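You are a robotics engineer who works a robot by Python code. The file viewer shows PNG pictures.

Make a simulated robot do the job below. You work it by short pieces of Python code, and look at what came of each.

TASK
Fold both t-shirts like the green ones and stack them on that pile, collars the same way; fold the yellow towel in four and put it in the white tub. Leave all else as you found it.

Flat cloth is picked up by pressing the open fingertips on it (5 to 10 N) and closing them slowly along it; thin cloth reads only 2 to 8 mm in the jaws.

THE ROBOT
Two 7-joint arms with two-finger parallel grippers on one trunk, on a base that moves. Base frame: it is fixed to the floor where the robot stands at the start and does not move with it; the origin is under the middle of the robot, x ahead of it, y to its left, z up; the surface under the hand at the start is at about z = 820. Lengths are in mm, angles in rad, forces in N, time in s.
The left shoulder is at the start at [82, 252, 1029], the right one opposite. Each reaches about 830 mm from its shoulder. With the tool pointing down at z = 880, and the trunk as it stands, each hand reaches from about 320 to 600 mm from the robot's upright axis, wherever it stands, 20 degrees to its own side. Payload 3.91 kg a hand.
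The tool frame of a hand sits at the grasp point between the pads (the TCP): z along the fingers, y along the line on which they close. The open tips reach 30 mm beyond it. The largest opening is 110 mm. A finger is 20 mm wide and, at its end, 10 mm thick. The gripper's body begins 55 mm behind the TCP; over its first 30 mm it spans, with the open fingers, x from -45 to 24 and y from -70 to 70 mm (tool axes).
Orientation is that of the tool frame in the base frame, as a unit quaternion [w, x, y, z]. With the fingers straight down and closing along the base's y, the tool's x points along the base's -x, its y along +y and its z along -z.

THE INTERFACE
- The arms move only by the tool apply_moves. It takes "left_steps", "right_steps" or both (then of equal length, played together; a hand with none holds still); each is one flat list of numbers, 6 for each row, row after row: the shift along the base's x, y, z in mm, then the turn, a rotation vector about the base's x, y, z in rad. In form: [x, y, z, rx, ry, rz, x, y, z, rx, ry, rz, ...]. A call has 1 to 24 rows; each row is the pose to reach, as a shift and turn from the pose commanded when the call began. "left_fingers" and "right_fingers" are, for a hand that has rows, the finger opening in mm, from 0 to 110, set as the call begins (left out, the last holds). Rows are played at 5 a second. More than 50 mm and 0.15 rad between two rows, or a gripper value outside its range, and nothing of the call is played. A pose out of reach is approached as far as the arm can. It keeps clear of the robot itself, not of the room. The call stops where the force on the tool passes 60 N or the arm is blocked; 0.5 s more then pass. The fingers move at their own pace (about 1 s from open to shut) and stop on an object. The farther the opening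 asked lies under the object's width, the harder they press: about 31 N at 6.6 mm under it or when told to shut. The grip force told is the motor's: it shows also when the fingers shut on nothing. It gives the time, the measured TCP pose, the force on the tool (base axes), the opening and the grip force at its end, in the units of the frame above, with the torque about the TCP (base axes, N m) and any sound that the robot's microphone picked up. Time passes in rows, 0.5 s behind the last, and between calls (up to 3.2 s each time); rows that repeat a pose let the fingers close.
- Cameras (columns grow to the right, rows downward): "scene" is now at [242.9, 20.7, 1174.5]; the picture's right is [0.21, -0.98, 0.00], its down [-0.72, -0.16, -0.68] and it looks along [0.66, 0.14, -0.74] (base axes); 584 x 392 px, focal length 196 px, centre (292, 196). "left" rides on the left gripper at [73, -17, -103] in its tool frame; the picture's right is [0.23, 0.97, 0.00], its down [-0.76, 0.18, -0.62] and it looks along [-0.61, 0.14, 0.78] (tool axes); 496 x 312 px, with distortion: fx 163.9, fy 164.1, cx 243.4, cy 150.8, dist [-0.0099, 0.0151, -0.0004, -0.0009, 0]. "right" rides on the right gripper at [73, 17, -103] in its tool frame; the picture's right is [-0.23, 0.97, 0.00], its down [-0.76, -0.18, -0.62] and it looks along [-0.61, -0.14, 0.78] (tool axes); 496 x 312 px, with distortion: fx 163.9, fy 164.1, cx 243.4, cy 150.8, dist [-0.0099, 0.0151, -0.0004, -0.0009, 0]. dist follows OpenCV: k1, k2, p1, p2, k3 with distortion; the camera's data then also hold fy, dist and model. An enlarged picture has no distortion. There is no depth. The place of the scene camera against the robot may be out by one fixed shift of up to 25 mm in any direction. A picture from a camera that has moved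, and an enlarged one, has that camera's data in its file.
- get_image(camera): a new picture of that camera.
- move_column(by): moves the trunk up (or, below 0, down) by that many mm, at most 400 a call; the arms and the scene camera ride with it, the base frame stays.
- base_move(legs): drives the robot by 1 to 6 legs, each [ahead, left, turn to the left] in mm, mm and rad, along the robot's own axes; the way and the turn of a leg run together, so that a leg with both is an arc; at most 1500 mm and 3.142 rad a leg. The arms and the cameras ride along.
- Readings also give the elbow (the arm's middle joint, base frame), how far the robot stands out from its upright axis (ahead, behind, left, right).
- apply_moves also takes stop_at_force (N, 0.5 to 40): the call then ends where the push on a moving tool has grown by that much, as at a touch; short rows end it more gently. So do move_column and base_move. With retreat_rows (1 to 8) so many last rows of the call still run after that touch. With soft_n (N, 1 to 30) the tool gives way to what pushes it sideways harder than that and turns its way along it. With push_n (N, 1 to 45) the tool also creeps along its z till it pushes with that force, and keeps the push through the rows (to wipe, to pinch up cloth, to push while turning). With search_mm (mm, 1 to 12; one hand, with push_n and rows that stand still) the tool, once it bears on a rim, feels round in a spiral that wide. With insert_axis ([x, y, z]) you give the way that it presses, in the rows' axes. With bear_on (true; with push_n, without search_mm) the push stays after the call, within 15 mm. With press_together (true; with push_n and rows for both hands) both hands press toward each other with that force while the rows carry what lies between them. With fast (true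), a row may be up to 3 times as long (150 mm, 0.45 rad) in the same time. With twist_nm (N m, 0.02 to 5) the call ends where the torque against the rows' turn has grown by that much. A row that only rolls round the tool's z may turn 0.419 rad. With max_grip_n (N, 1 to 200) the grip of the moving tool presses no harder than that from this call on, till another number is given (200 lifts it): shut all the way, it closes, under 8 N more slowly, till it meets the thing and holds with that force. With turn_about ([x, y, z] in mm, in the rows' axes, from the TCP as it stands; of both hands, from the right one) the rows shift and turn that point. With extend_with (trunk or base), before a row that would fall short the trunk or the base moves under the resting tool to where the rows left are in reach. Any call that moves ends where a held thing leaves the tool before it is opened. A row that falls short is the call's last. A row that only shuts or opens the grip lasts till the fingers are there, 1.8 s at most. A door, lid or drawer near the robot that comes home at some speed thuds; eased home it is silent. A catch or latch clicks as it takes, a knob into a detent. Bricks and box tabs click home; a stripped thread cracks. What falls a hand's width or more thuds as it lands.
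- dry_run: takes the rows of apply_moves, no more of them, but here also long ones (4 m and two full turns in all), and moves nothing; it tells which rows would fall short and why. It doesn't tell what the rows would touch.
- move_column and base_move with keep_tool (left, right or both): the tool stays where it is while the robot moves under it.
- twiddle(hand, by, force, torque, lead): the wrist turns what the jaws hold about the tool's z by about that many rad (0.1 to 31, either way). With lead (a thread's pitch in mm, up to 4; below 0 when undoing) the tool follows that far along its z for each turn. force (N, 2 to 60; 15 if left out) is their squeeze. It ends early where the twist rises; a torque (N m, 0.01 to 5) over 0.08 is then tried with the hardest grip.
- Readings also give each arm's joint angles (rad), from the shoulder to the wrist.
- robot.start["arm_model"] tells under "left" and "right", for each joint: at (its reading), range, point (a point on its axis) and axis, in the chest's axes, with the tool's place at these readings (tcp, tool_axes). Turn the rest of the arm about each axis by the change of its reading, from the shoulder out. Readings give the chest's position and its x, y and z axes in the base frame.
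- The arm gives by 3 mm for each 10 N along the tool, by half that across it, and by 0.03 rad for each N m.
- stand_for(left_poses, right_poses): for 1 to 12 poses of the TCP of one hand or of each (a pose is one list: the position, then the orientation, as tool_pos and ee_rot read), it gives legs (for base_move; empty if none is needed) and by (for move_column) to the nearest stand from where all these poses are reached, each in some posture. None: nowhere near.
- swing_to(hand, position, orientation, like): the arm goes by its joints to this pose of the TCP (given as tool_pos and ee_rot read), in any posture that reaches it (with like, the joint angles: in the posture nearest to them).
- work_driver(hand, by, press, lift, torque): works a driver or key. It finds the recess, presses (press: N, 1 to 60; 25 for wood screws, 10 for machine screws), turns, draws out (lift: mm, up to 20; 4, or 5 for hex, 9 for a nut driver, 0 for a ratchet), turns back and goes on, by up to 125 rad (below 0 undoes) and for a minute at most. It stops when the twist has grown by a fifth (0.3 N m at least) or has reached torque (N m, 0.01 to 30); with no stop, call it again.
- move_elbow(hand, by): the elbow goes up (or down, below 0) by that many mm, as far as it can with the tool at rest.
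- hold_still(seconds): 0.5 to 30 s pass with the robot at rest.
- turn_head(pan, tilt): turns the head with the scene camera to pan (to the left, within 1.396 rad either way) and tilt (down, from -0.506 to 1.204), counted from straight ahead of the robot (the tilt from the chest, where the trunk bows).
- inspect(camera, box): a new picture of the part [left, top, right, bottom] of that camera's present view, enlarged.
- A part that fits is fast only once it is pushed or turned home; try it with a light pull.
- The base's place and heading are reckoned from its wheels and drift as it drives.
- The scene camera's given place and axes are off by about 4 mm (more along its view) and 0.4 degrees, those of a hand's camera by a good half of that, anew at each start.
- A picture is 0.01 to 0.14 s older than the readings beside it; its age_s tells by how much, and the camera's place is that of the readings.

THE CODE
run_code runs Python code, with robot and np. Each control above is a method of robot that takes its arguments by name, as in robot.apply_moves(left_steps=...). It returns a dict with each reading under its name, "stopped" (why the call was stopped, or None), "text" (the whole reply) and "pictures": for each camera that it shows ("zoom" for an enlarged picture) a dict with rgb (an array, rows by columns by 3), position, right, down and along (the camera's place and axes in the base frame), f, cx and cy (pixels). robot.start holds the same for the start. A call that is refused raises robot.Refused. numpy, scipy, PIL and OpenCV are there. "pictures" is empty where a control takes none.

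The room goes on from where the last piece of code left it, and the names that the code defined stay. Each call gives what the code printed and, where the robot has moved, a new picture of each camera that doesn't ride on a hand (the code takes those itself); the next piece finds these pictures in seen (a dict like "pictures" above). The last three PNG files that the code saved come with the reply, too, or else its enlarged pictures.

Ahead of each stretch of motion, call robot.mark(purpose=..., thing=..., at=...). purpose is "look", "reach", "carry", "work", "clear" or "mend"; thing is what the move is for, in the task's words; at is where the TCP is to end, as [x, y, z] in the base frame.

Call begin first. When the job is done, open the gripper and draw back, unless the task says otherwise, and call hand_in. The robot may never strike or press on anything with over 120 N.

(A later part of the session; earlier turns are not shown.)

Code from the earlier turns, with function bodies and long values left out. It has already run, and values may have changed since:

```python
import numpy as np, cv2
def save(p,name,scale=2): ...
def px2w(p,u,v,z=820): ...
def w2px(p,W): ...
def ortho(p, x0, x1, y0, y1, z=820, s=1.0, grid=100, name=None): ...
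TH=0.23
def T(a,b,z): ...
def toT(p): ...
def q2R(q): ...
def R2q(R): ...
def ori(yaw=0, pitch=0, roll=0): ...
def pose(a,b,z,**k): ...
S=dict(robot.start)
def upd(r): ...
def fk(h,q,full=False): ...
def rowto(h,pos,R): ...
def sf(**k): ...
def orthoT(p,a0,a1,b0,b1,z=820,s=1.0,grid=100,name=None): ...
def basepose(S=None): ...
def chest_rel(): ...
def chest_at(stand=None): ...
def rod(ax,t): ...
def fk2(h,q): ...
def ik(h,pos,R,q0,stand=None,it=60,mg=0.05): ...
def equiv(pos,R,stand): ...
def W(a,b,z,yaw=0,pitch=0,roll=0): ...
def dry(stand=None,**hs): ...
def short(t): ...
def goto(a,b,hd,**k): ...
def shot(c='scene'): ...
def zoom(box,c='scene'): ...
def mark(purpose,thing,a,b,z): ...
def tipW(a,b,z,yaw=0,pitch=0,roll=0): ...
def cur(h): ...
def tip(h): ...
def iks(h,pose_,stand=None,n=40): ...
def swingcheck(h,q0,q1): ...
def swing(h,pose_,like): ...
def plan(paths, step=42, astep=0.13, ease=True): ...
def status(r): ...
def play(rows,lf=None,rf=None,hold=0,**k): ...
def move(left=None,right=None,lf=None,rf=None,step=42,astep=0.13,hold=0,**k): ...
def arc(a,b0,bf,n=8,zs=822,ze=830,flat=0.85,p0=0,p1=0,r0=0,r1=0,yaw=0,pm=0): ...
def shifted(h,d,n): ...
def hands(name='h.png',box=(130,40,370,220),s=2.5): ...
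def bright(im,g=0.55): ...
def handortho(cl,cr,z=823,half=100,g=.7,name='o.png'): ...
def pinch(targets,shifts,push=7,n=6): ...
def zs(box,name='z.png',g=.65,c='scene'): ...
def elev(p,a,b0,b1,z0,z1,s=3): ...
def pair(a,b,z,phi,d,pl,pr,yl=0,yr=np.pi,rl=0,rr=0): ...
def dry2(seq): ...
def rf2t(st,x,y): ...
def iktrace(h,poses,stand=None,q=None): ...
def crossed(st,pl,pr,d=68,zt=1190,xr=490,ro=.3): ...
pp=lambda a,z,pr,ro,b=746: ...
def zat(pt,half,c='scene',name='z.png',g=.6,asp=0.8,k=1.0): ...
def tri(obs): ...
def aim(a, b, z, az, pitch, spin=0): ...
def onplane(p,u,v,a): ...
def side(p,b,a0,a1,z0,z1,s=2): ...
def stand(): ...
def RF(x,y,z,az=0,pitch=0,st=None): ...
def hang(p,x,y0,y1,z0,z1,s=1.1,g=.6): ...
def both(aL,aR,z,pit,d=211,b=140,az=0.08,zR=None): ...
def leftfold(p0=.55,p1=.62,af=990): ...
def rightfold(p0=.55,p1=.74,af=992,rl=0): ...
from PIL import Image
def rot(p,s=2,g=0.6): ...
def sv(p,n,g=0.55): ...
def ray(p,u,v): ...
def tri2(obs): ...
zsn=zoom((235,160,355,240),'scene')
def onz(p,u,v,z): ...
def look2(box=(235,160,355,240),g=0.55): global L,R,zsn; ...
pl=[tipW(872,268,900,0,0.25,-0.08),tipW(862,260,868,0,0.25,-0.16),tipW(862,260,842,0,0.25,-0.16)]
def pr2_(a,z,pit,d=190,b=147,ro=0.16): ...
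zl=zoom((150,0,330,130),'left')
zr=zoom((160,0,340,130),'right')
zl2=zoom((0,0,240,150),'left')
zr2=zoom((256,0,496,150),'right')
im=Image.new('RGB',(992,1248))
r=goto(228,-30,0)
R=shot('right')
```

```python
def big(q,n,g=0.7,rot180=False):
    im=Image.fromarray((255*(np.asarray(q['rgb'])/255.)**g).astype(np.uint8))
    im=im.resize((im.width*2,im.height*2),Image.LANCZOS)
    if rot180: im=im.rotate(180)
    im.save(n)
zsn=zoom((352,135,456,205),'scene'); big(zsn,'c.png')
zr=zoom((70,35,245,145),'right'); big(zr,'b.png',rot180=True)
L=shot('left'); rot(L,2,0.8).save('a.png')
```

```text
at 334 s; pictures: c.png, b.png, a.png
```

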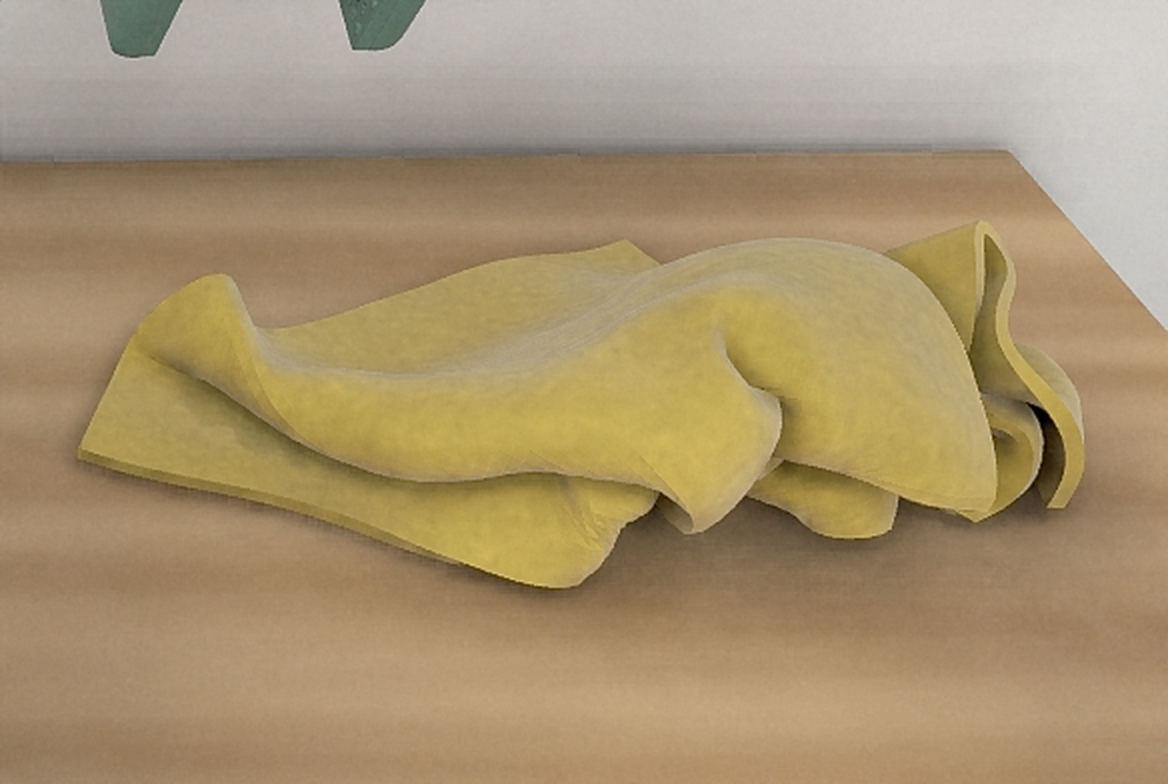

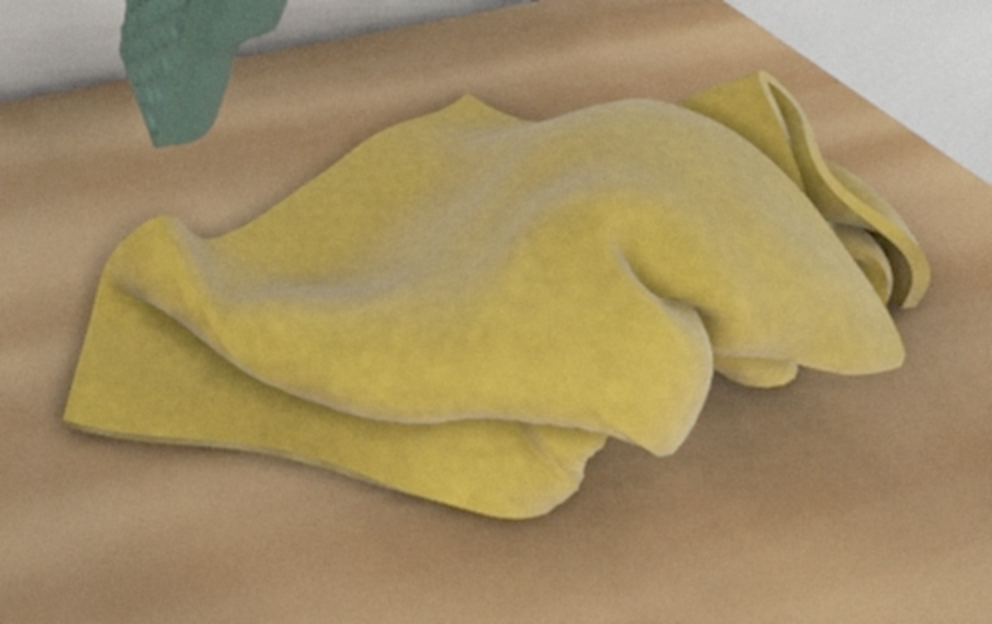

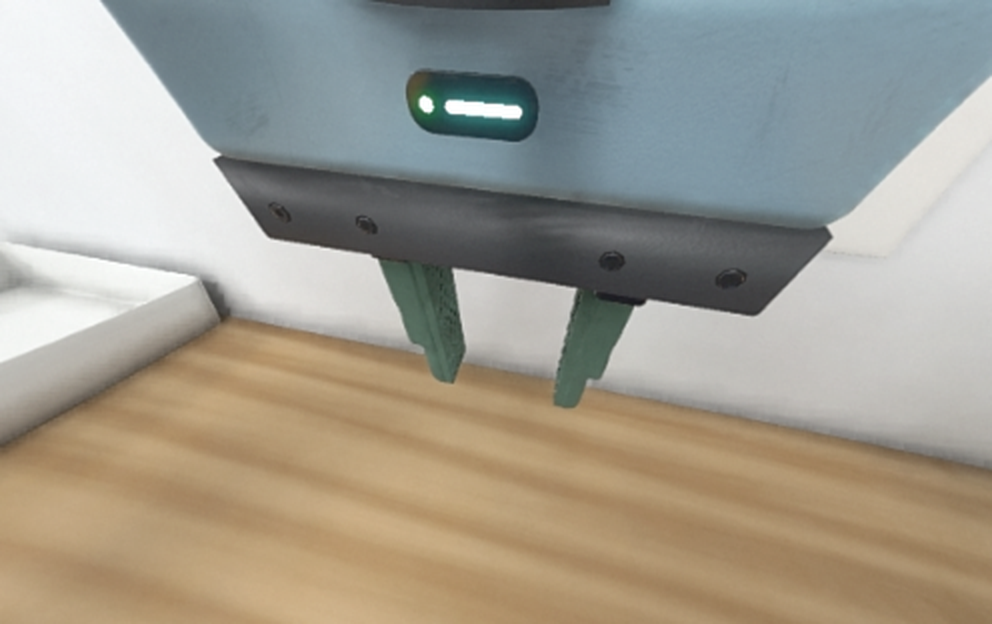

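```python
def rr(u,v): return (zr,(992-u)/2-0.5,(624-v)/2-0.5)
def ss(u,v): return (zsn,u/2,v/2)
pts={'C1':((78,450),(64,418)),'S1':((135,338),(104,272)),'S2':((222,275),(162,216)),'S3':((262,328),(210,238)),'E':((490,262),(390,128)),'C2':((626,241),(468,95)),'C3':((1062,507),(915,307)),'top':((982,222),(763,72)),'F1':((570,587),(530,518)),'F2':((695,532),(665,456)),'F3':((995,508),(903,362)),'hump':((722,335),(620,250))}
X={}
for k,(s,r_) in pts.items():
    X[k],e=tri2([ss(*s),rr(*r_)]); print(k,X[k],e, np.round(onz(zsn,s[0]/2,s[1]/2,824)), np.round(onz(*rr(*r_),824)))
seq=['C1','S1','S2','S3','E','C2']
print(sum(np.linalg.norm(X[a]-X[b]) for a,b in zip(seq,seq[1:])))
print([k for k in S.keys()])
print(r['text'][-900:])
print(np.round(onz(zsn,1012/2,152/2,820)))
```

```text
C1 [ 925.2 -261.6  820.9] [0.6, 0.6] [ 921. -260.  824.] [ 924. -261.  824.]
S1 [ 969.3 -289.1  827.1] [0.5, 0.5] [ 973. -291.  824.] [ 972. -289.  824.]
S2 [ 968.1 -309.   852. ] [0.1, 0.1] [1003. -328.  824.] [ 990. -318.  824.]
S3 [ 972.6 -330.2  827.4] [0.3, 0.3] [ 976. -333.  824.] [ 975. -331.  824.]
E [1003.3 -417.4  827.8] [2.8, 2.8] [1008. -418.  824.] [1006. -423.  824.]
C2 [1005.7 -456.7  833.5] [0.4, 0.4] [1018. -467.  824.] [1014. -464.  824.]
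C3 [ 884.4 -534.   828.9] [1.8, 1.8] [ 891. -542.  824.] [ 886. -537.  824.]
top [ 941.1 -507.3  887.8] [1.2, 1.2] [1026. -590.  824.] [ 990. -587.  824.]
F1 [ 860.6 -380.3  825.5] [3.6, 3.6] [ 862. -386.  824.] [ 862. -377.  824.]
F2 [ 858.2 -407.8  848.9] [0.1, 0.1] [ 883. -430.  824.] [ 867. -425.  824.]
F3 [ 862.6 -490.1  850.8] [1.8, 1.8] [ 891. -523.  824.] [ 872. -515.  824.]
hump [ 893.8 -411.7  888.2] [0.5, 0.5] [ 970. -477.  824.] [ 930. -465.  824.]
249.2536801496003
['stopped', 'text', 'time_s', 'left_tool_pos', 'left_ee_rot', 'left_ft_force', 'left_ft_torque', 'left_finger_gap', 'left_grip_force', 'left_joint angles', 'left_elbow', 'right_tool_pos', 'right_ee_rot', 'right_ft_force', 'right_ft_torque', 'right_finger_gap', 'right_grip_force', 'right_joint angles', 'right_elbow', 'trunk travel left (down, up)', 'robot x, y, heading', 'stands out', 'chest position', 'chest axes', 'head pan, tilt', 'pictures', 'arm_model', "left joints allow a turn about the tool's z of", "right joints allow a turn about the tool's z of", 'left_mean force', 'right_mean force', 'left hand out of reach, approached as far as the arm can', 'right hand out of reach, approached as far as the arm can']
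time_s: 334.5
left_tool_pos: [815.8, 349.8, 1027.8]
left_ee_rot: [0.149, -0.108, 0.983, 0.017]
left_ft_force: [0.0, 0.3, 0.6]
left_ft_torque: [-0.06, 0.02, 0.0]
left_finger_gap: 44.2
left_grip_force: 0.0
left_joint angles: [2.238, 0.56, -1.59, 1.407, 1.48, -1.475, 0.862]
left_elbow: [499.0, 497.0, 1175.0]
right_tool_pos: [903.1, -41.3, 1028.2]
right_ee_rot: [0.147, -0.107, 0.983, 0.017]
right_ft_force: [0.4, 0.2, 0.0]
right_ft_torque: [-0.04, 0.06, 0.0]
right_finger_gap: 43.6
right_grip_force: 0.0
right_joint angles: [2.246, 0.578, -1.606, 1.386, 1.501, -1.459, 0.805]
right_elbow: [664.0, -298.0, 1176.0]
trunk travel left (down, up): [-387.0, 128.0]
robot x, y, heading: [231.1, 25.9, 0.214]
stands out: [670.0, 300.0, 470.0, 480.0]
chest position: [278.0, 38.1, 1132.1]
chest axes: [[0.864, 0.1821, -0.4694], [-0.2063, 0.9785, -0.0002], [0.4592, 0.097, 0.883]]
head pan, tilt: [0.0, 0.852]
[1070. -626.  820.]
at 334 s; pictures: none, as the robot has not moved
```

```python
for pit in (0.5,0.65,0.8,0.95):
    print(pit,'L',short(dry(None,left=[aim(900,-200,900,-0.5,pit),aim(935,-281,828,-0.5,pit)])))
for pit in (0.4,0.55,0.7):
    print(pit,'R',short(dry(None,right=[aim(960,-400,920,-0.3,pit),aim(985,-445,828,-0.3,pit)])))
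for st in ((240,-45,-0.15),(240,-45,-0.3)):
  for pit in (0.5,0.65,0.8):
    print(st,pit,'L',short(dry(st,left=[aim(900,-200,900,-0.5,pit),aim(935,-281,828,-0.5,pit)]))[:150])
    print(st,pit,'R',short(dry(st,right=[aim(960,-400,920,-0.3,pit),aim(985,-445,828,-0.3,pit)]))[:150])
```

```text
0.5 L left hand row 1, 2 row 1: the arm would meet the robot's body; short by 13.0 mm and 0.017 rad
0.65 L left hand row 2 row 2: the arm would meet the robot's body; short by 93.0 mm and 0.0 rad
0.8 L left hand row 2 row 2: the arm would meet the robot's body; short by 67.0 mm and 0.0 rad
0.95 L left hand row 2 row 2: the arm would meet the robot's body; short by 47.0 mm and 0.0 rad
0.4 R ok
0.55 R ok
0.7 R ok
(240, -45, -0.15) 0.5 L left hand row 2 row 2: the arm would meet the robot's body; short by 37.0 mm and 0.0 rad
(240, -45, -0.15) 0.5 R ok
(240, -45, -0.15) 0.65 L left hand row 2 row 2: the arm would meet the robot's body; short by 7.0 mm and 0.0 rad
(240, -45, -0.15) 0.65 R ok
(240, -45, -0.15) 0.8 L ok
(240, -45, -0.15) 0.8 R ok
(240, -45, -0.3) 0.5 L ok
(240, -45, -0.3) 0.5 R right hand row 2 row 2: the arm is stretched; short by 76.0 mm and 0.0 rad
(240, -45, -0.3) 0.65 L ok
(240, -45, -0.3) 0.65 R right hand row 2 row 2: the arm is stretched; short by 12.0 mm and 0.0 rad
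(240, -45, -0.3) 0.8 L ok
(240, -45, -0.3) 0.8 R ok
at 334 s; pictures: scene
```

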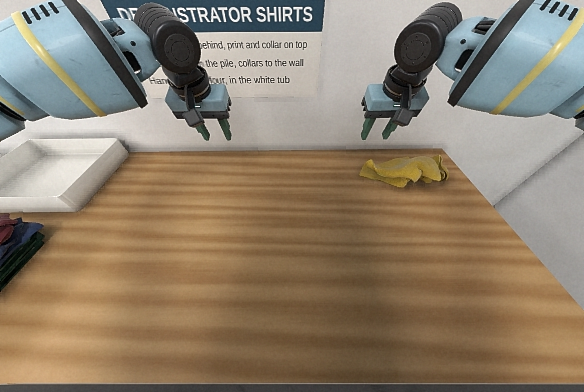

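```python
t=dry(None,left=[aim(900,-200,900,-0.5,0.8),aim(935,-281,828,-0.5,0.8)]); print(t[-700:])
for st in (None,(231,-45,-0.016),(225,-45,-0.12),(215,-45,-0.2),(205,-45,-0.3)):
  for az in (-0.5,-0.75,-1.0):
    print(st,az,[ (pit,short(dry(st,left=[aim(900,-200,900,az,pit),aim(935,-281,828,az,pit)]))[-32:]) for pit in (0.7,0.85)])
```

```text
left hand would fall short: row 2 (row 2: the arm would meet the robot's body; short by 67.0 mm and 0.0 rad; no clear posture reaches the last pose from here; it does with the base 71.0 mm ahead and -71.0 to the left; with extend_with the robot looks for a place from which the rows are in reach)
None -0.5 [(0.7, 'dy; short by 83.0 mm and 0.0 rad'), (0.85, 'dy; short by 60.0 mm and 0.0 rad')]
None -0.75 [(0.7, 'dy; short by 69.0 mm and 0.0 rad'), (0.85, 'dy; short by 44.0 mm and 0.0 rad')]
None -1.0 [(0.7, 'dy; short by 74.0 mm and 0.0 rad'), (0.85, 'dy; short by 47.0 mm and 0.0 rad')]
(231, -45, -0.016) -0.5 [(0.7, 'dy; short by 65.0 mm and 0.0 rad'), (0.85, 'dy; short by 42.0 mm and 0.0 rad')]
(231, -45, -0.016) -0.75 [(0.7, 'dy; short by 53.0 mm and 0.0 rad'), (0.85, 'dy; short by 27.0 mm and 0.0 rad')]
(231, -45, -0.016) -1.0 [(0.7, 'dy; short by 58.0 mm and 0.0 rad'), (0.85, 'dy; short by 33.0 mm and 0.0 rad')]
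(225, -45, -0.12) -0.5 [(0.7, 'dy; short by 23.0 mm and 0.0 rad'), (0.85, 'ok')]
(225, -45, -0.12) -0.75 [(0.7, 'dy; short by 14.0 mm and 0.0 rad'), (0.85, 'ok')]
(225, -45, -0.12) -1.0 [(0.7, 'dy; short by 23.0 mm and 0.0 rad'), (0.85, 'ok')]
(215, -45, -0.2) -0.5 [(0.7, 'ok'), (0.85, 'ok')]
(215, -45, -0.2) -0.75 [(0.7, 'ok'), (0.85, 'ok')]
(215, -45, -0.2) -1.0 [(0.7, 'hed; short by 4.0 mm and 0.0 rad'), (0.85, 'ok')]
(205, -45, -0.3) -0.5 [(0.7, 'ok'), (0.85, 'ok')]
(205, -45, -0.3) -0.75 [(0.7, 'ok'), (0.85, 'ok')]
(205, -45, -0.3) -1.0 [(0.7, 'ok'), (0.85, 'ok')]
at 334 s; pictures: scene
```

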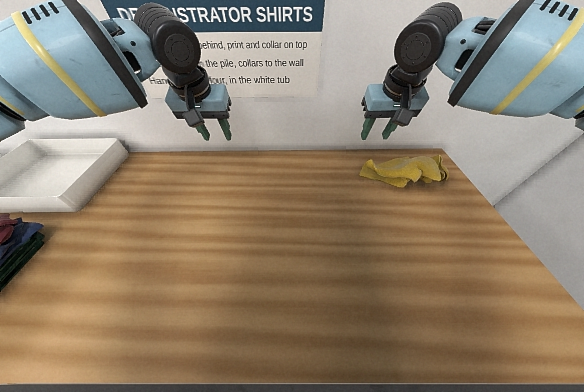

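```python
st=(208,-38,-0.3)
print([ (pit,short(dry(st,left=[aim(900,-200,900,-0.5,pit),aim(935,-281,828,-0.5,pit)]))[-32:]) for pit in (0.5,0.6,0.7)])
mark('reach','yellow towel',935,-281,828)
r=goto(*st)
print(stand(),tip('left'),tip('right'))
zat(T(930,-400,830),220,'scene','z.png',0.8,0.6)
R=shot('right'); L=shot('left')
a=rot(L,2,0.8);b=rot(R,2,0.8)
im=Image.new('RGB',(a.width,a.height*2)); im.paste(a,(0,0)); im.paste(b,(0,a.height)); im.save('h.png')
```

```text
[(0.5, 'ed; short by 14.0 mm and 0.0 rad'), (0.6, 'ok'), (0.7, 'ok')]
stand [209.7 -37.6] -0.306 None
(np.float64(209.65219048123734), np.float64(-37.58575563187438), -0.306) [883.80378224 -49.12230645 999.23366416] [ 765.92788052 -431.83155324  998.99624135]
at 336 s; pictures: scene, z.png, h.png
```

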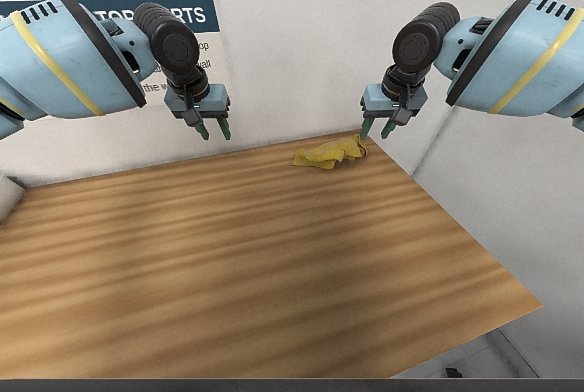

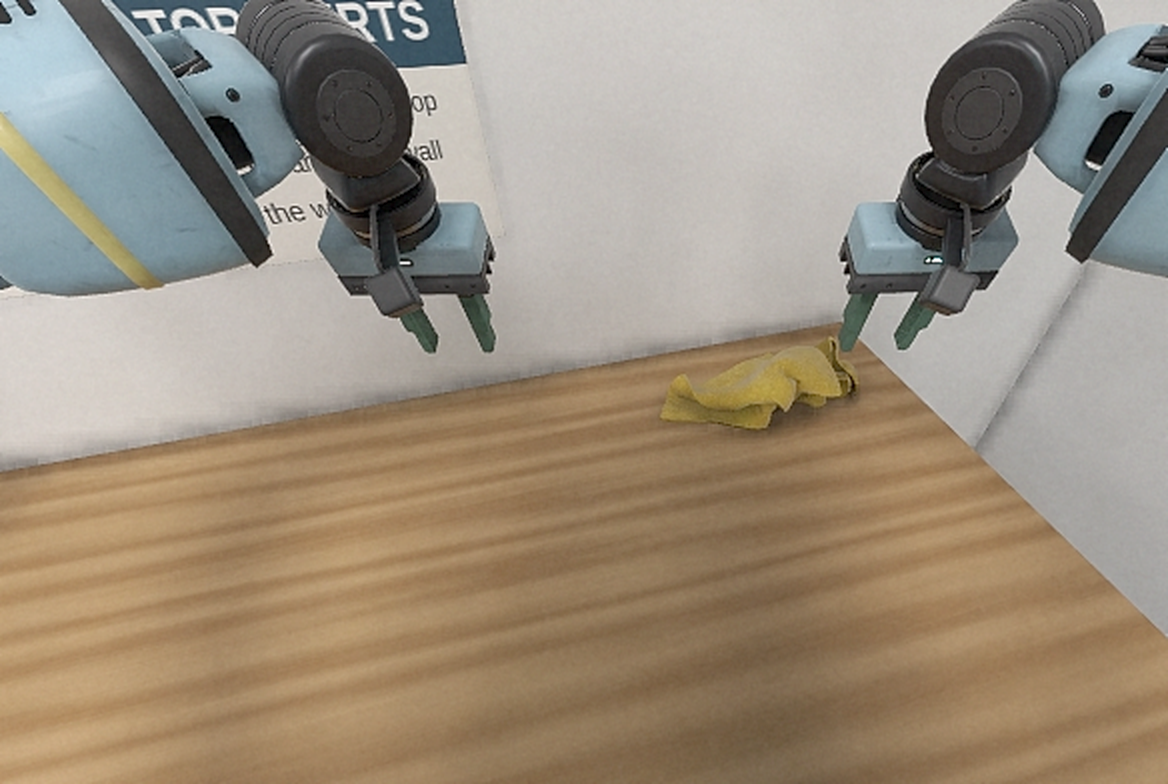

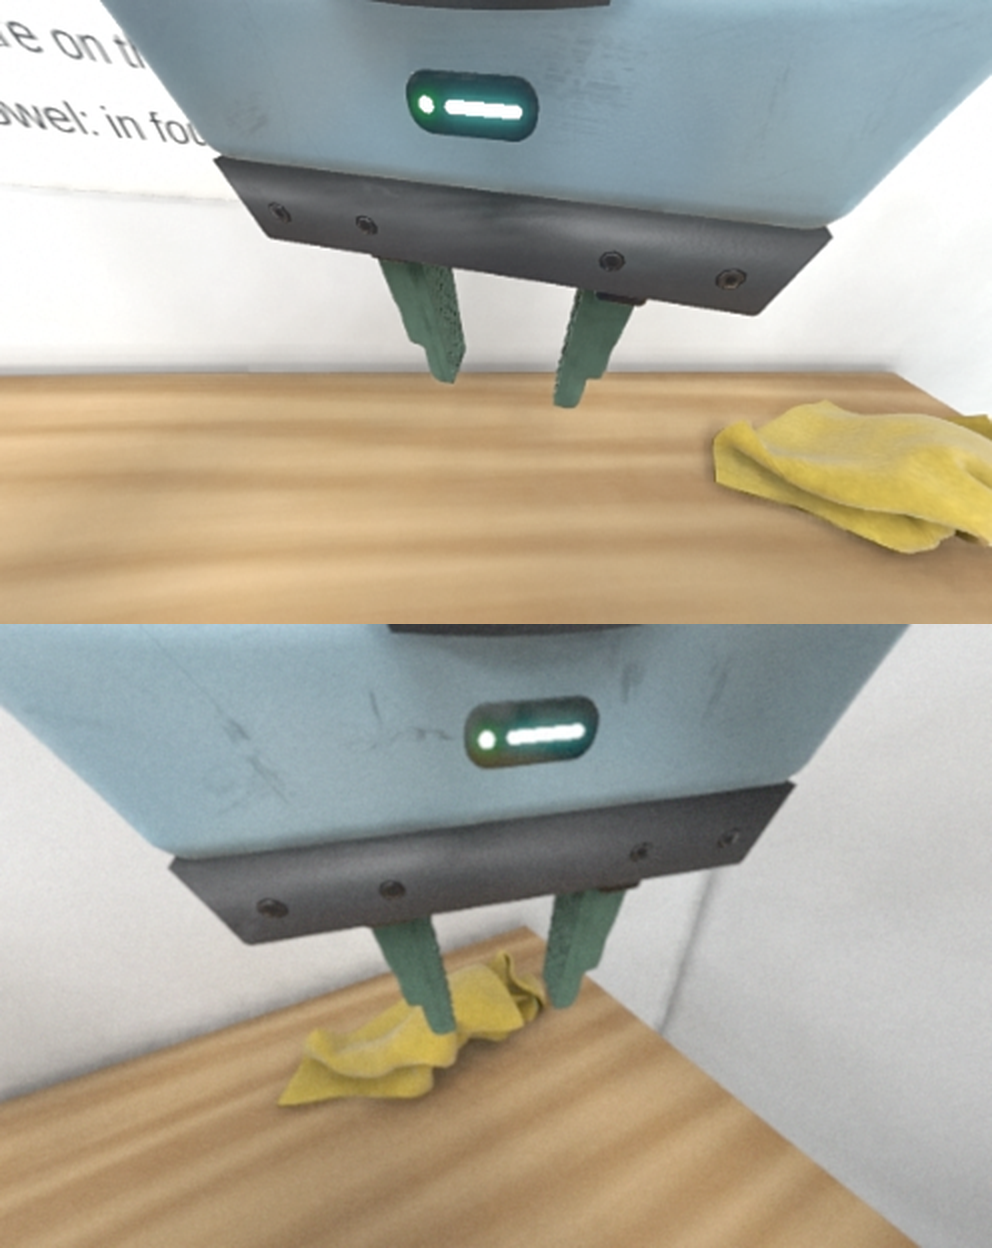

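```python
zl=zoom((0,20,180,130),'left'); 
def w2(q,u,v,z): return np.round(onz(q,u,v,z),1)
print('C1 left cam', toT(px2w(L,137,71.5,822)) if True else '')
pl=[aim(893,-170,950,-0.42,0.5),aim(905,-262,878,-0.5,0.62)]
print(short(dry(None,left=pl)))
r=move(left=pl,lf=40)
zl=zoom((130,20,350,160),'left'); big(zl,'a.png',rot180=True)
```

```text
Traceback (most recent call last):
  File "code146", line 3, in <module>
    print('C1 left cam', toT(px2w(L,137,71.5,822)) if True else '')
                             ~~~~^^^^^^^^^^^^^^^^
  File "code3", line 9, in px2w
    d=ray(p,u,v); o=np.array(p['position']); return o+d*(z-o[2])/d[2]
                                                      ~^^~~~~~~~
TypeError: can't multiply sequence by non-int of type 'numpy.float64'
at 336 s; pictures: 799_zoom.png
```

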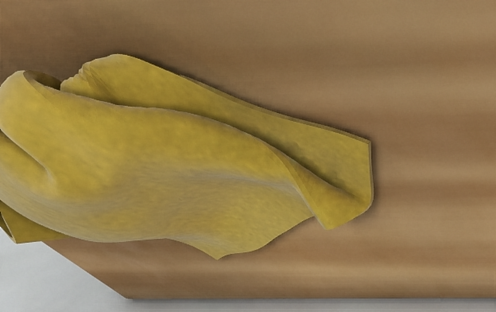

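```python
import cv2
def ray(p,u,v):
    if p.get('dist') is not None and np.any(p['dist']):
        K=np.array([[p['f'],0,p['cx']],[0,p.get('fy',p['f']),p['cy']],[0,0,1.]])
        x,y=cv2.undistortPoints(np.array([[[u,v]]],float),K,np.array(p['dist'],float))[0,0]
    else: x,y=(u-p['cx'])/p['f'],(v-p['cy'])/p['f']
    d=np.array(p['along'])+np.array(p['right'])*x+np.array(p['down'])*y
    return d/np.linalg.norm(d)
def onz(p,u,v,z):
    o=np.array(p['position']);d=ray(p,u,v); return toT(o+d*(z-o[2])/d[2])
def tri2(obs):
    A=np.zeros((3,3));B=np.zeros(3)
    rs=[(np.array(o[0]['position']),ray(*o)) for o in obs]
    for o,d in rs:
        M=np.eye(3)-np.outer(d,d);A+=M;B+=M@o
    X=np.linalg.solve(A,B)
    return np.round(toT(X),1),[round(float(np.linalg.norm(np.cross(X-o,d))),1) for o,d in rs]
for n,u,v,z in (('C1',371,140,824),('S1',373,203,826),('side',290,118,824),('C2',218,260,833)): print(n,np.round(onz(zl,u,v,z),1))
pl=[aim(893,-170,950,-0.42,0.5),aim(905,-262,878,-0.5,0.62)]
print(short(dry(None,left=pl)))
r=move(left=pl,lf=40)
zl=zoom((130,20,350,160),'left'); big(zl,'a.png',rot180=True)
```

```text
C1 [ 921.6 -257.1  824. ]
S1 [ 967.1 -284.   826. ]
side [ 905.3 -301.9  824. ]
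C2 [1012.6 -451.1  833. ]
ok
t=338.0  l: tip [ 905.  -261.7  878.2] F [-0.2  0.5  0.2] gap 40.2 | r: tip [ 766.1 -431.6  999.3] F [ 0.5 -0.2  0.1] gap 43.6 |  left joints allow a turn about the tool's z of: [3.84, -2.793]
at 338 s; pictures: scene, a.png
```

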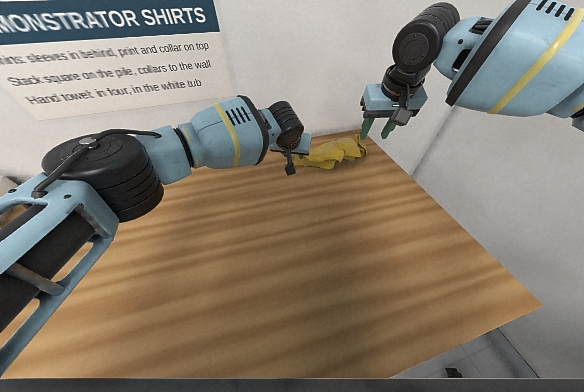

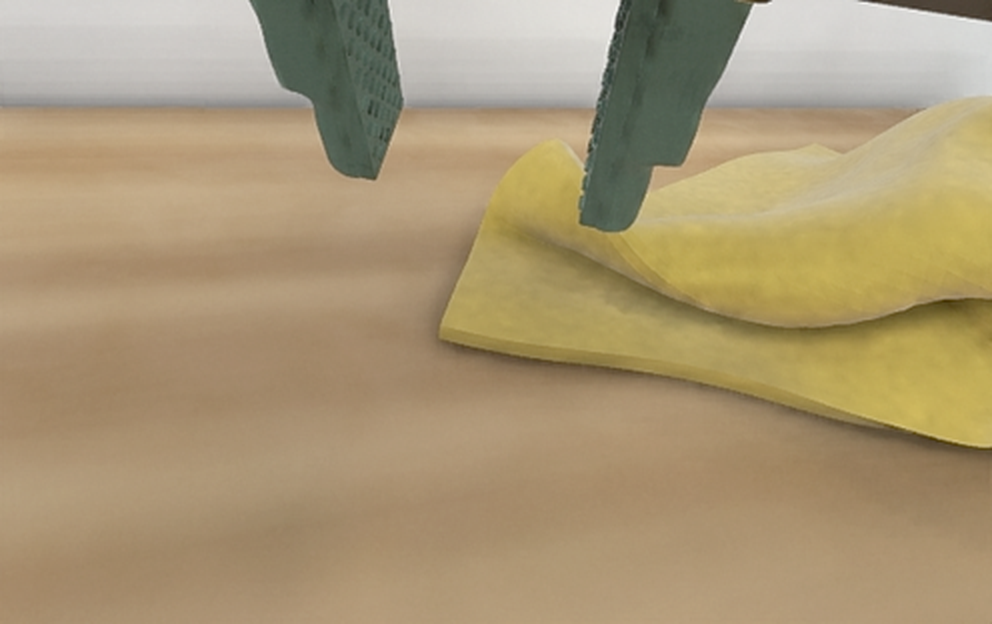

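```python
def rl(u,v): return (zl,(992-u)/2-0.5,(624-v)/2-0.5)
for n,u,v,z in (('C1 bottom',439,338,820),('C1 top',442,325,824),('edge',487,215,826),('side',600,365,820),('side',700,382,822),('overhang',600,262,832),('overhang',700,305,835)): print(n,np.round(onz(*rl(u,v),z),1))
print('tips',np.round(onz(*rl(374,179),872.4),1),np.round(onz(*rl(582,226),872.4),1))
```

```text
C1 bottom [ 921.8 -263.7  820. ]
C1 top [ 921.6 -264.   824. ]
edge [ 967.7 -290.9  826. ]
side [ 906.1 -301.   820. ]
side [ 894.5 -322.   822. ]
overhang [ 930.8 -311.2  832. ]
overhang [ 905.9 -326.4  835. ]
tips [ 908.7 -240.4  872.4] [ 887.2 -277.2  872.4]
at 338 s; pictures: none, as the robot has not moved
```

```python
from scipy.spatial.transform import Rotation as Rot
def dirW(az): return np.array([np.cos(az+TH),np.sin(az+TH),0.])
def tilt(pose,az,ang):
    p,Rr=pose; t=np.array(p)+Rr.apply([0,0,30.]); R2=Rot.from_rotvec(dirW(az)*ang)*Rr
    return (t-R2.apply([0,0,30.]),R2)
x=aim(934,-282,832,-0.52,0.62); print(x[0],x[1].as_quat(), toT(x[0]+x[1].apply([0,0,30.])))
g=tilt(aim(934,-282,831,-0.52,0.62),-0.52,-0.09)
for s in (1,-1): print(np.round(toT(g[0]+g[1].apply([10,25*s,30.])),1))
g0=tilt(aim(928,-278.5,841,-0.52,0.62),-0.52,-0.09)
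print(short(dry(None,left=[g0,g])))
r=move(left=[g0],step=22)
zl=zoom((130,20,350,160),'left'); big(zl,'a.png',rot180=True)
```

```text
[956.99087305 -56.6584675  856.4163537 ] [ 0.13760499  0.94233969 -0.04407866  0.30185732] [ 934. -282.  832.]
[ 939.  -256.8  823. ]
[ 914.3 -300.   827.5]
ok
t=339.1  l: tip [ 928.4 -278.7  840.8] F [-0.2  0.3  0.2] gap 40.2 | r: tip [ 765.9 -431.6  999.2] F [ 0.5 -0.2  0.1] gap 43.6 |  left joints allow a turn about the tool's z of: [3.665, -2.443]
at 339 s; pictures: scene, a.png
```

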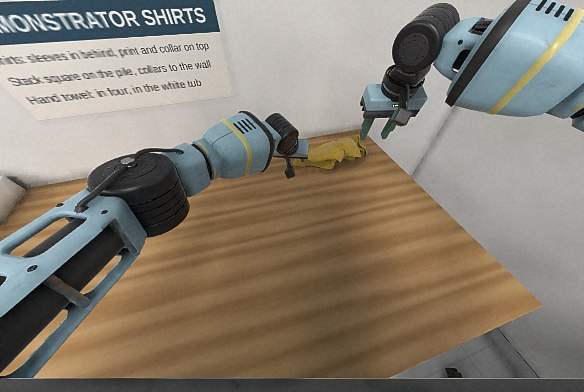

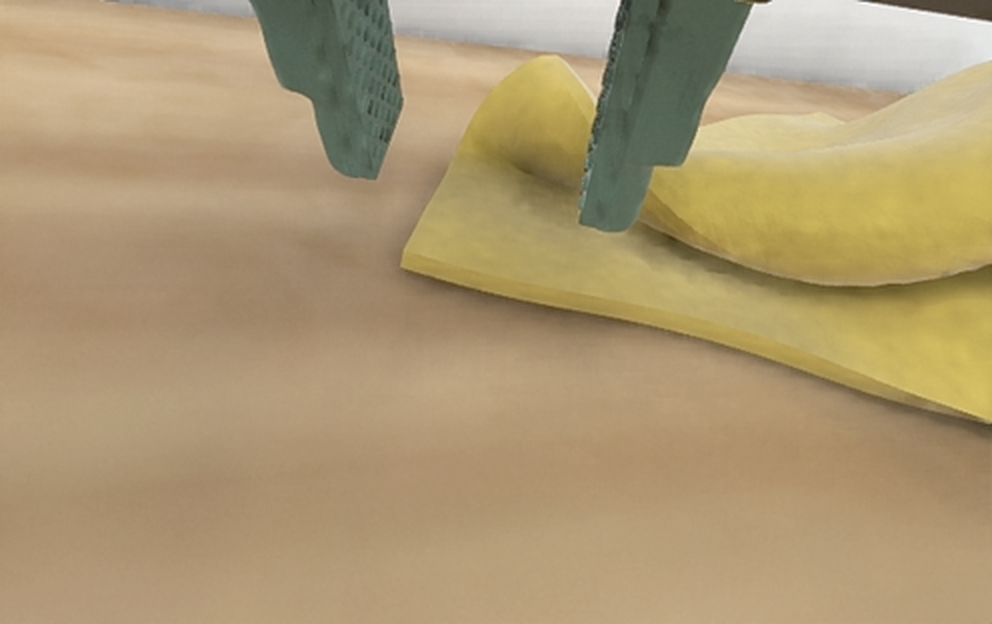

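```python
g=tilt(aim(932.5,-281,831,-0.52,0.62),-0.52,-0.09)
pinch({'left':g},{'left':(-7,-12,-1)},push=7)
zl=zoom((130,20,350,160),'left'); big(zl,'a.png',rot180=True)
```

```text
t=340.6  l: tip [ 935.7 -283.9  825.7] F [-3.2  2.7  6.4] gap 40.2 | r: tip [ 765.2 -431.4  999.9] F [ 0.5 -0.1  0.2] gap 43.6 |  left joints allow a turn about the tool's z of: [3.491, -2.443]
t=342.2  l: tip [ 930.9 -296.3  825.8] F [0.4 2.6 7.4] gap 4.0 | r: tip [ 765.5 -431.3  999.8] F [ 0.5 -0.1 -0.1] gap 43.6 |  left joints allow a turn about the tool's z of: [3.491, -2.443]
at 342 s; pictures: scene, a.png
```

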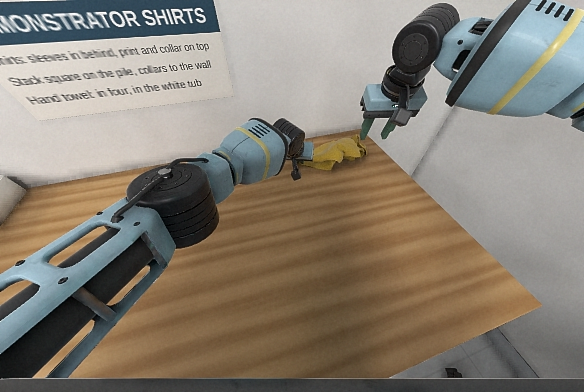

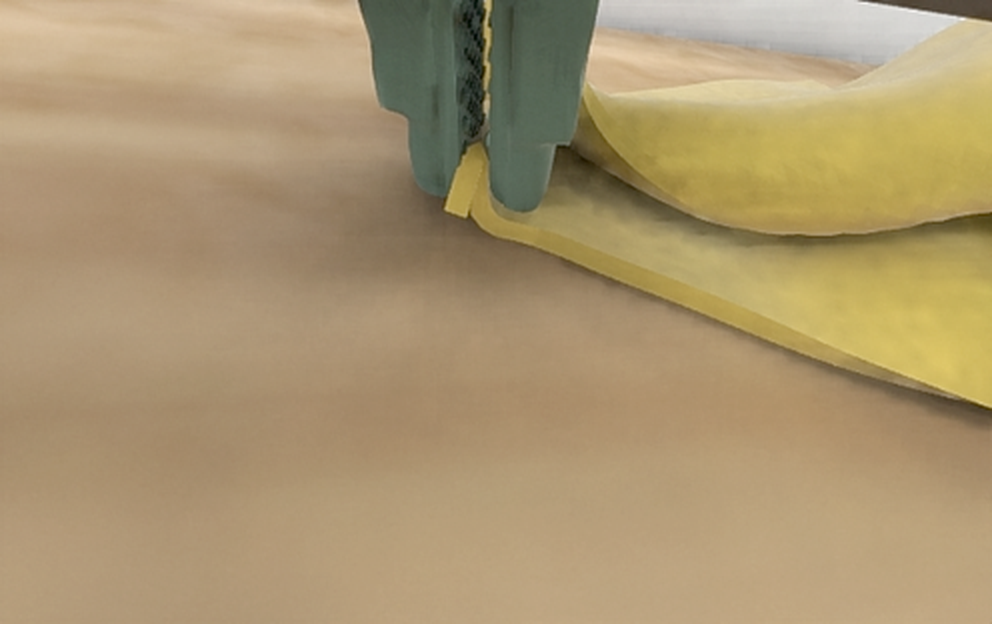

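```python
mark('carry','yellow towel',800,-70,850)
pl=[aim(918,-275,848,-0.62,0.6),aim(860,-170,852,-0.9,0.5),aim(800,-70,850,-1.08,0.45)]
print(short(dry(None,left=pl)))
r=move(left=pl,step=32)
zsn=zoom((225,130,385,237),'scene'); big(zsn,'c.png')
R=shot('right'); L=shot('left')
a=rot(L,2,0.8);b=rot(R,2,0.8)
im=Image.new('RGB',(a.width,a.height*2)); im.paste(a,(0,0)); im.paste(b,(0,a.height)); im.save('h.png')
```

```text
ok
t=344.5  l: tip [799.2 -69.6 846. ] F [-0.2 -0.3  0.2] gap 3.8 | r: tip [ 765.8 -432.1  999.5] F [ 0.5 -0.2  0.3] gap 43.6 |  left joints allow a turn about the tool's z of: [3.316, -2.793]
at 345 s; pictures: scene, c.png, h.png
```

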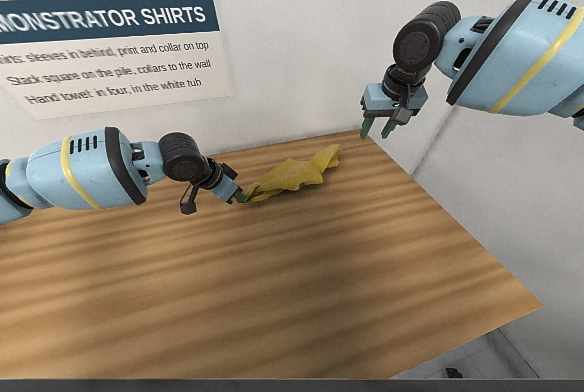

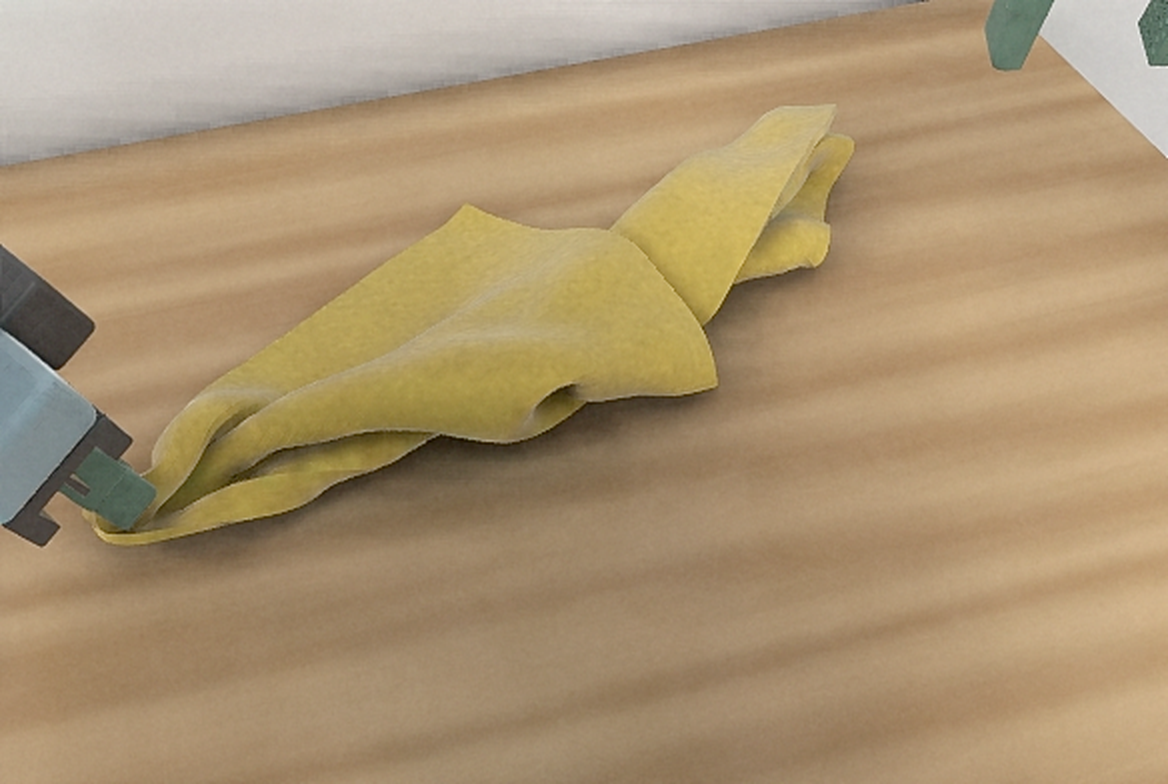

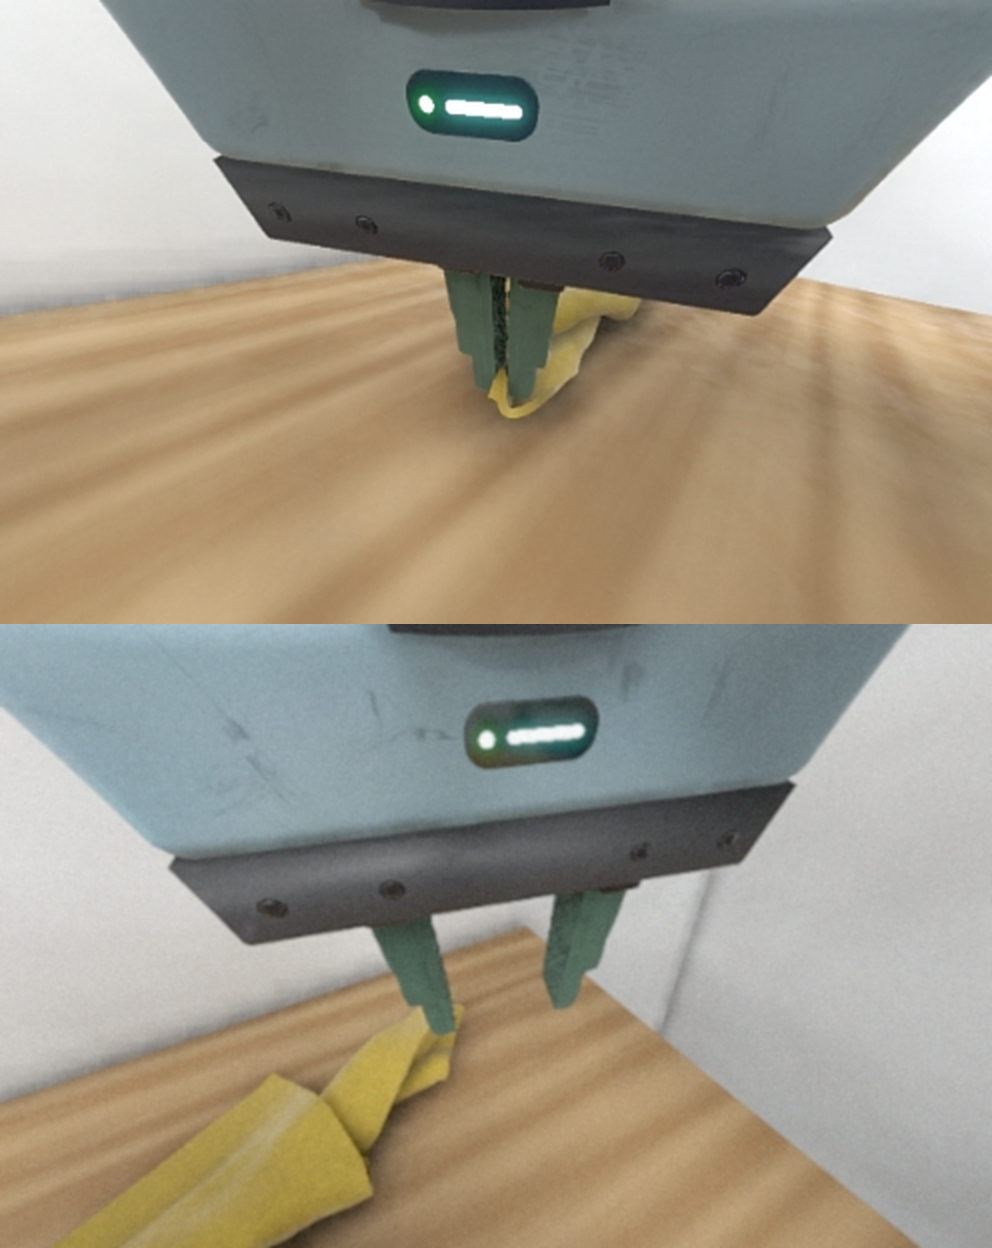

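```python
zr=zoom((260,0,460,126),'right'); big(zr,'b.png',rot180=True)
```

```text
at 345 s; pictures: b.png
```

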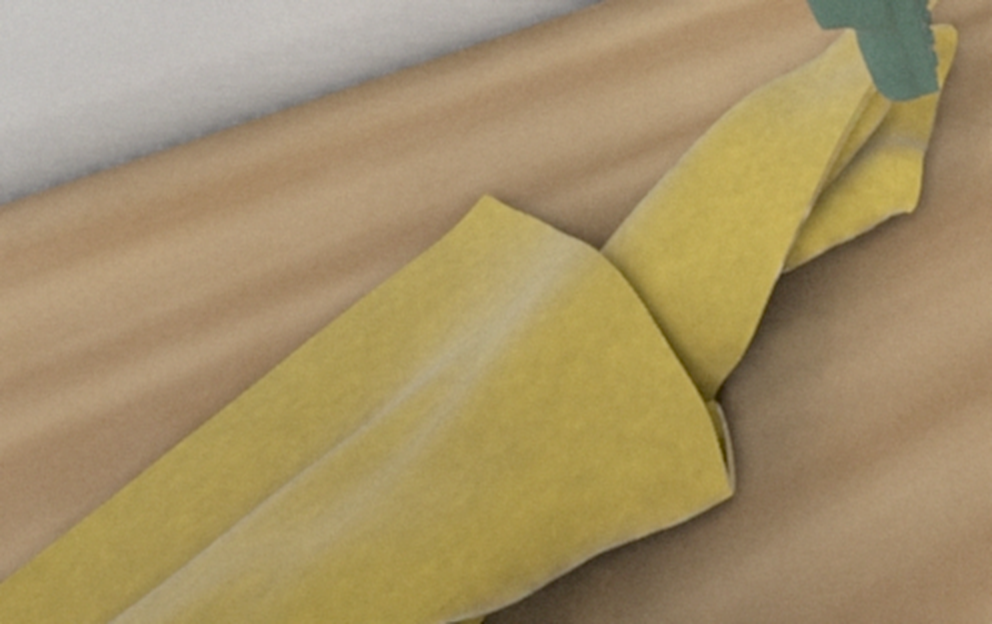

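```python
print('C2',tri2([ss(467,206),rr(487,195)]))
print('cross',tri2([ss(612,232),rr(601,251)]))
print('F',tri2([ss(717,385),rr(733,494)]))
print('kink',tri2([ss(435,238),rr(445,237)]))
def edge3(p1,pts1,p2,poly2):
    # for points in p1, find depth at which they project on polyline poly2 in p2
    out=[]
    P=np.array(poly2,float)
    for (u,v) in pts1:
        best=None
        for z in np.arange(818,900,0.5):
            X=onz(p1,u,v,z); q=np.array(w2px(p2,T(*X))).ravel()[:2]
            d=min(np.linalg.norm(q-(A+np.clip(np.dot(q-A,B-A)/np.dot(B-A,B-A),0,1)*(B-A))) for A,B in zip(P,P[1:]))
            if best is None or d<best[0]: best=(d,X)
        out.append(np.round(best[1],1))
    return out
print(edge3(zsn,[ss(*q)[1:] for q in((495,217),(525,227),(560,228))],zr,[rr(*q)[1:] for q in((487,195),(520,211),(560,229),(601,251))]))
print(edge3(zsn,[ss(*q)[1:] for q in((400,262),(340,303),(260,358))],zr,[rr(*q)[1:] for q in((487,195),(445,237),(300,347),(150,468),(0,580))]))
```

```text
C2 (array([ 965.7, -261.8,  823.4]), [2.1, 2.1])
cross (array([ 889.3, -309. ,  851.9]), [0.6, 0.6])
F (array([ 806.3, -328.9,  824.4]), [0.1, 0.1])
kink (array([ 961.8, -242.9,  812.6]), [3.7, 3.7])
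[array([ 953.3, -273.3,  820.5]), array([ 938.2, -284. ,  823. ]), array([ 917.6, -294.5,  835.5])]
[array([ 887.8, -207.8,  860.5]), array([ 862.3, -174.7,  867. ]), array([ 890.2, -140.3,  819.5])]
at 345 s; pictures: none, as the robot has not moved
```

```python
for az in (0.7,0.55,0.4):
    print(az,[(pit,short(dry(None,right=[aim(850,-350,940,az*0.5,pit*0.8),aim(922,-280,875,az,pit),aim(948,-263,828,az,pit)]))[-40:]) for pit in (0.5,0.6,0.7)])
```

```text
0.7 [(0.5, 'tretched; short by 13.0 mm and 0.035 rad'), (0.6, ' stretched; short by 48.0 mm and 0.0 rad'), (0.7, ' stretched; short by 29.0 mm and 0.0 rad')]
0.55 [(0.5, ' stretched; short by 54.0 mm and 0.0 rad'), (0.6, ' stretched; short by 27.0 mm and 0.0 rad'), (0.7, 's stretched; short by 7.0 mm and 0.0 rad')]
0.4 [(0.5, ' stretched; short by 38.0 mm and 0.0 rad'), (0.6, ' stretched; short by 12.0 mm and 0.0 rad'), (0.7, 'ok')]
at 345 s; pictures: scene
```

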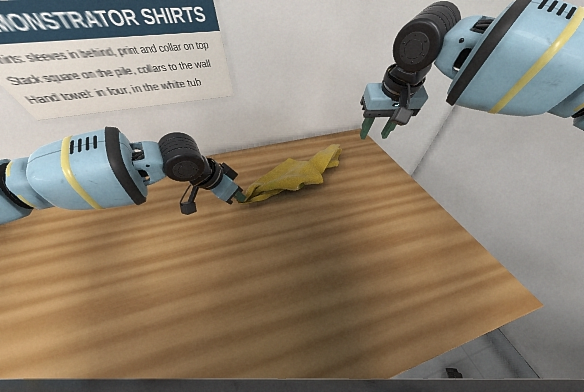

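```python
st=(228,-36,0.0)
print(short(dry(st,right=[aim(895,-280,940,0.4,0.45),aim(922,-280,875,0.68,0.5),aim(948,-263,828,0.68,0.5)])))
print(short(dry(st,left=[aim(800,-70,846,-1.08,0.45)])))
mark('reach','yellow towel',948,-263,828)
r=goto(*st,keep_tool='left')
print(stand(),tip('left'),tip('right'))
zsn=zoom((285,135,425,229),'scene'); big(zsn,'c.png')
zr=zoom((150,0,390,151),'right'); big(zr,'b.png',rot180=True)
```

```text
ok
ok
stand [230.8 -35.4] 0.01 None
(np.float64(230.7959299332382), np.float64(-35.449805729394576), 0.009999999999999981) [798.96768726 -66.34684167 846.17517532] [ 879.29977126 -239.39668861  999.51760049]
at 348 s; pictures: scene, c.png, b.png
```

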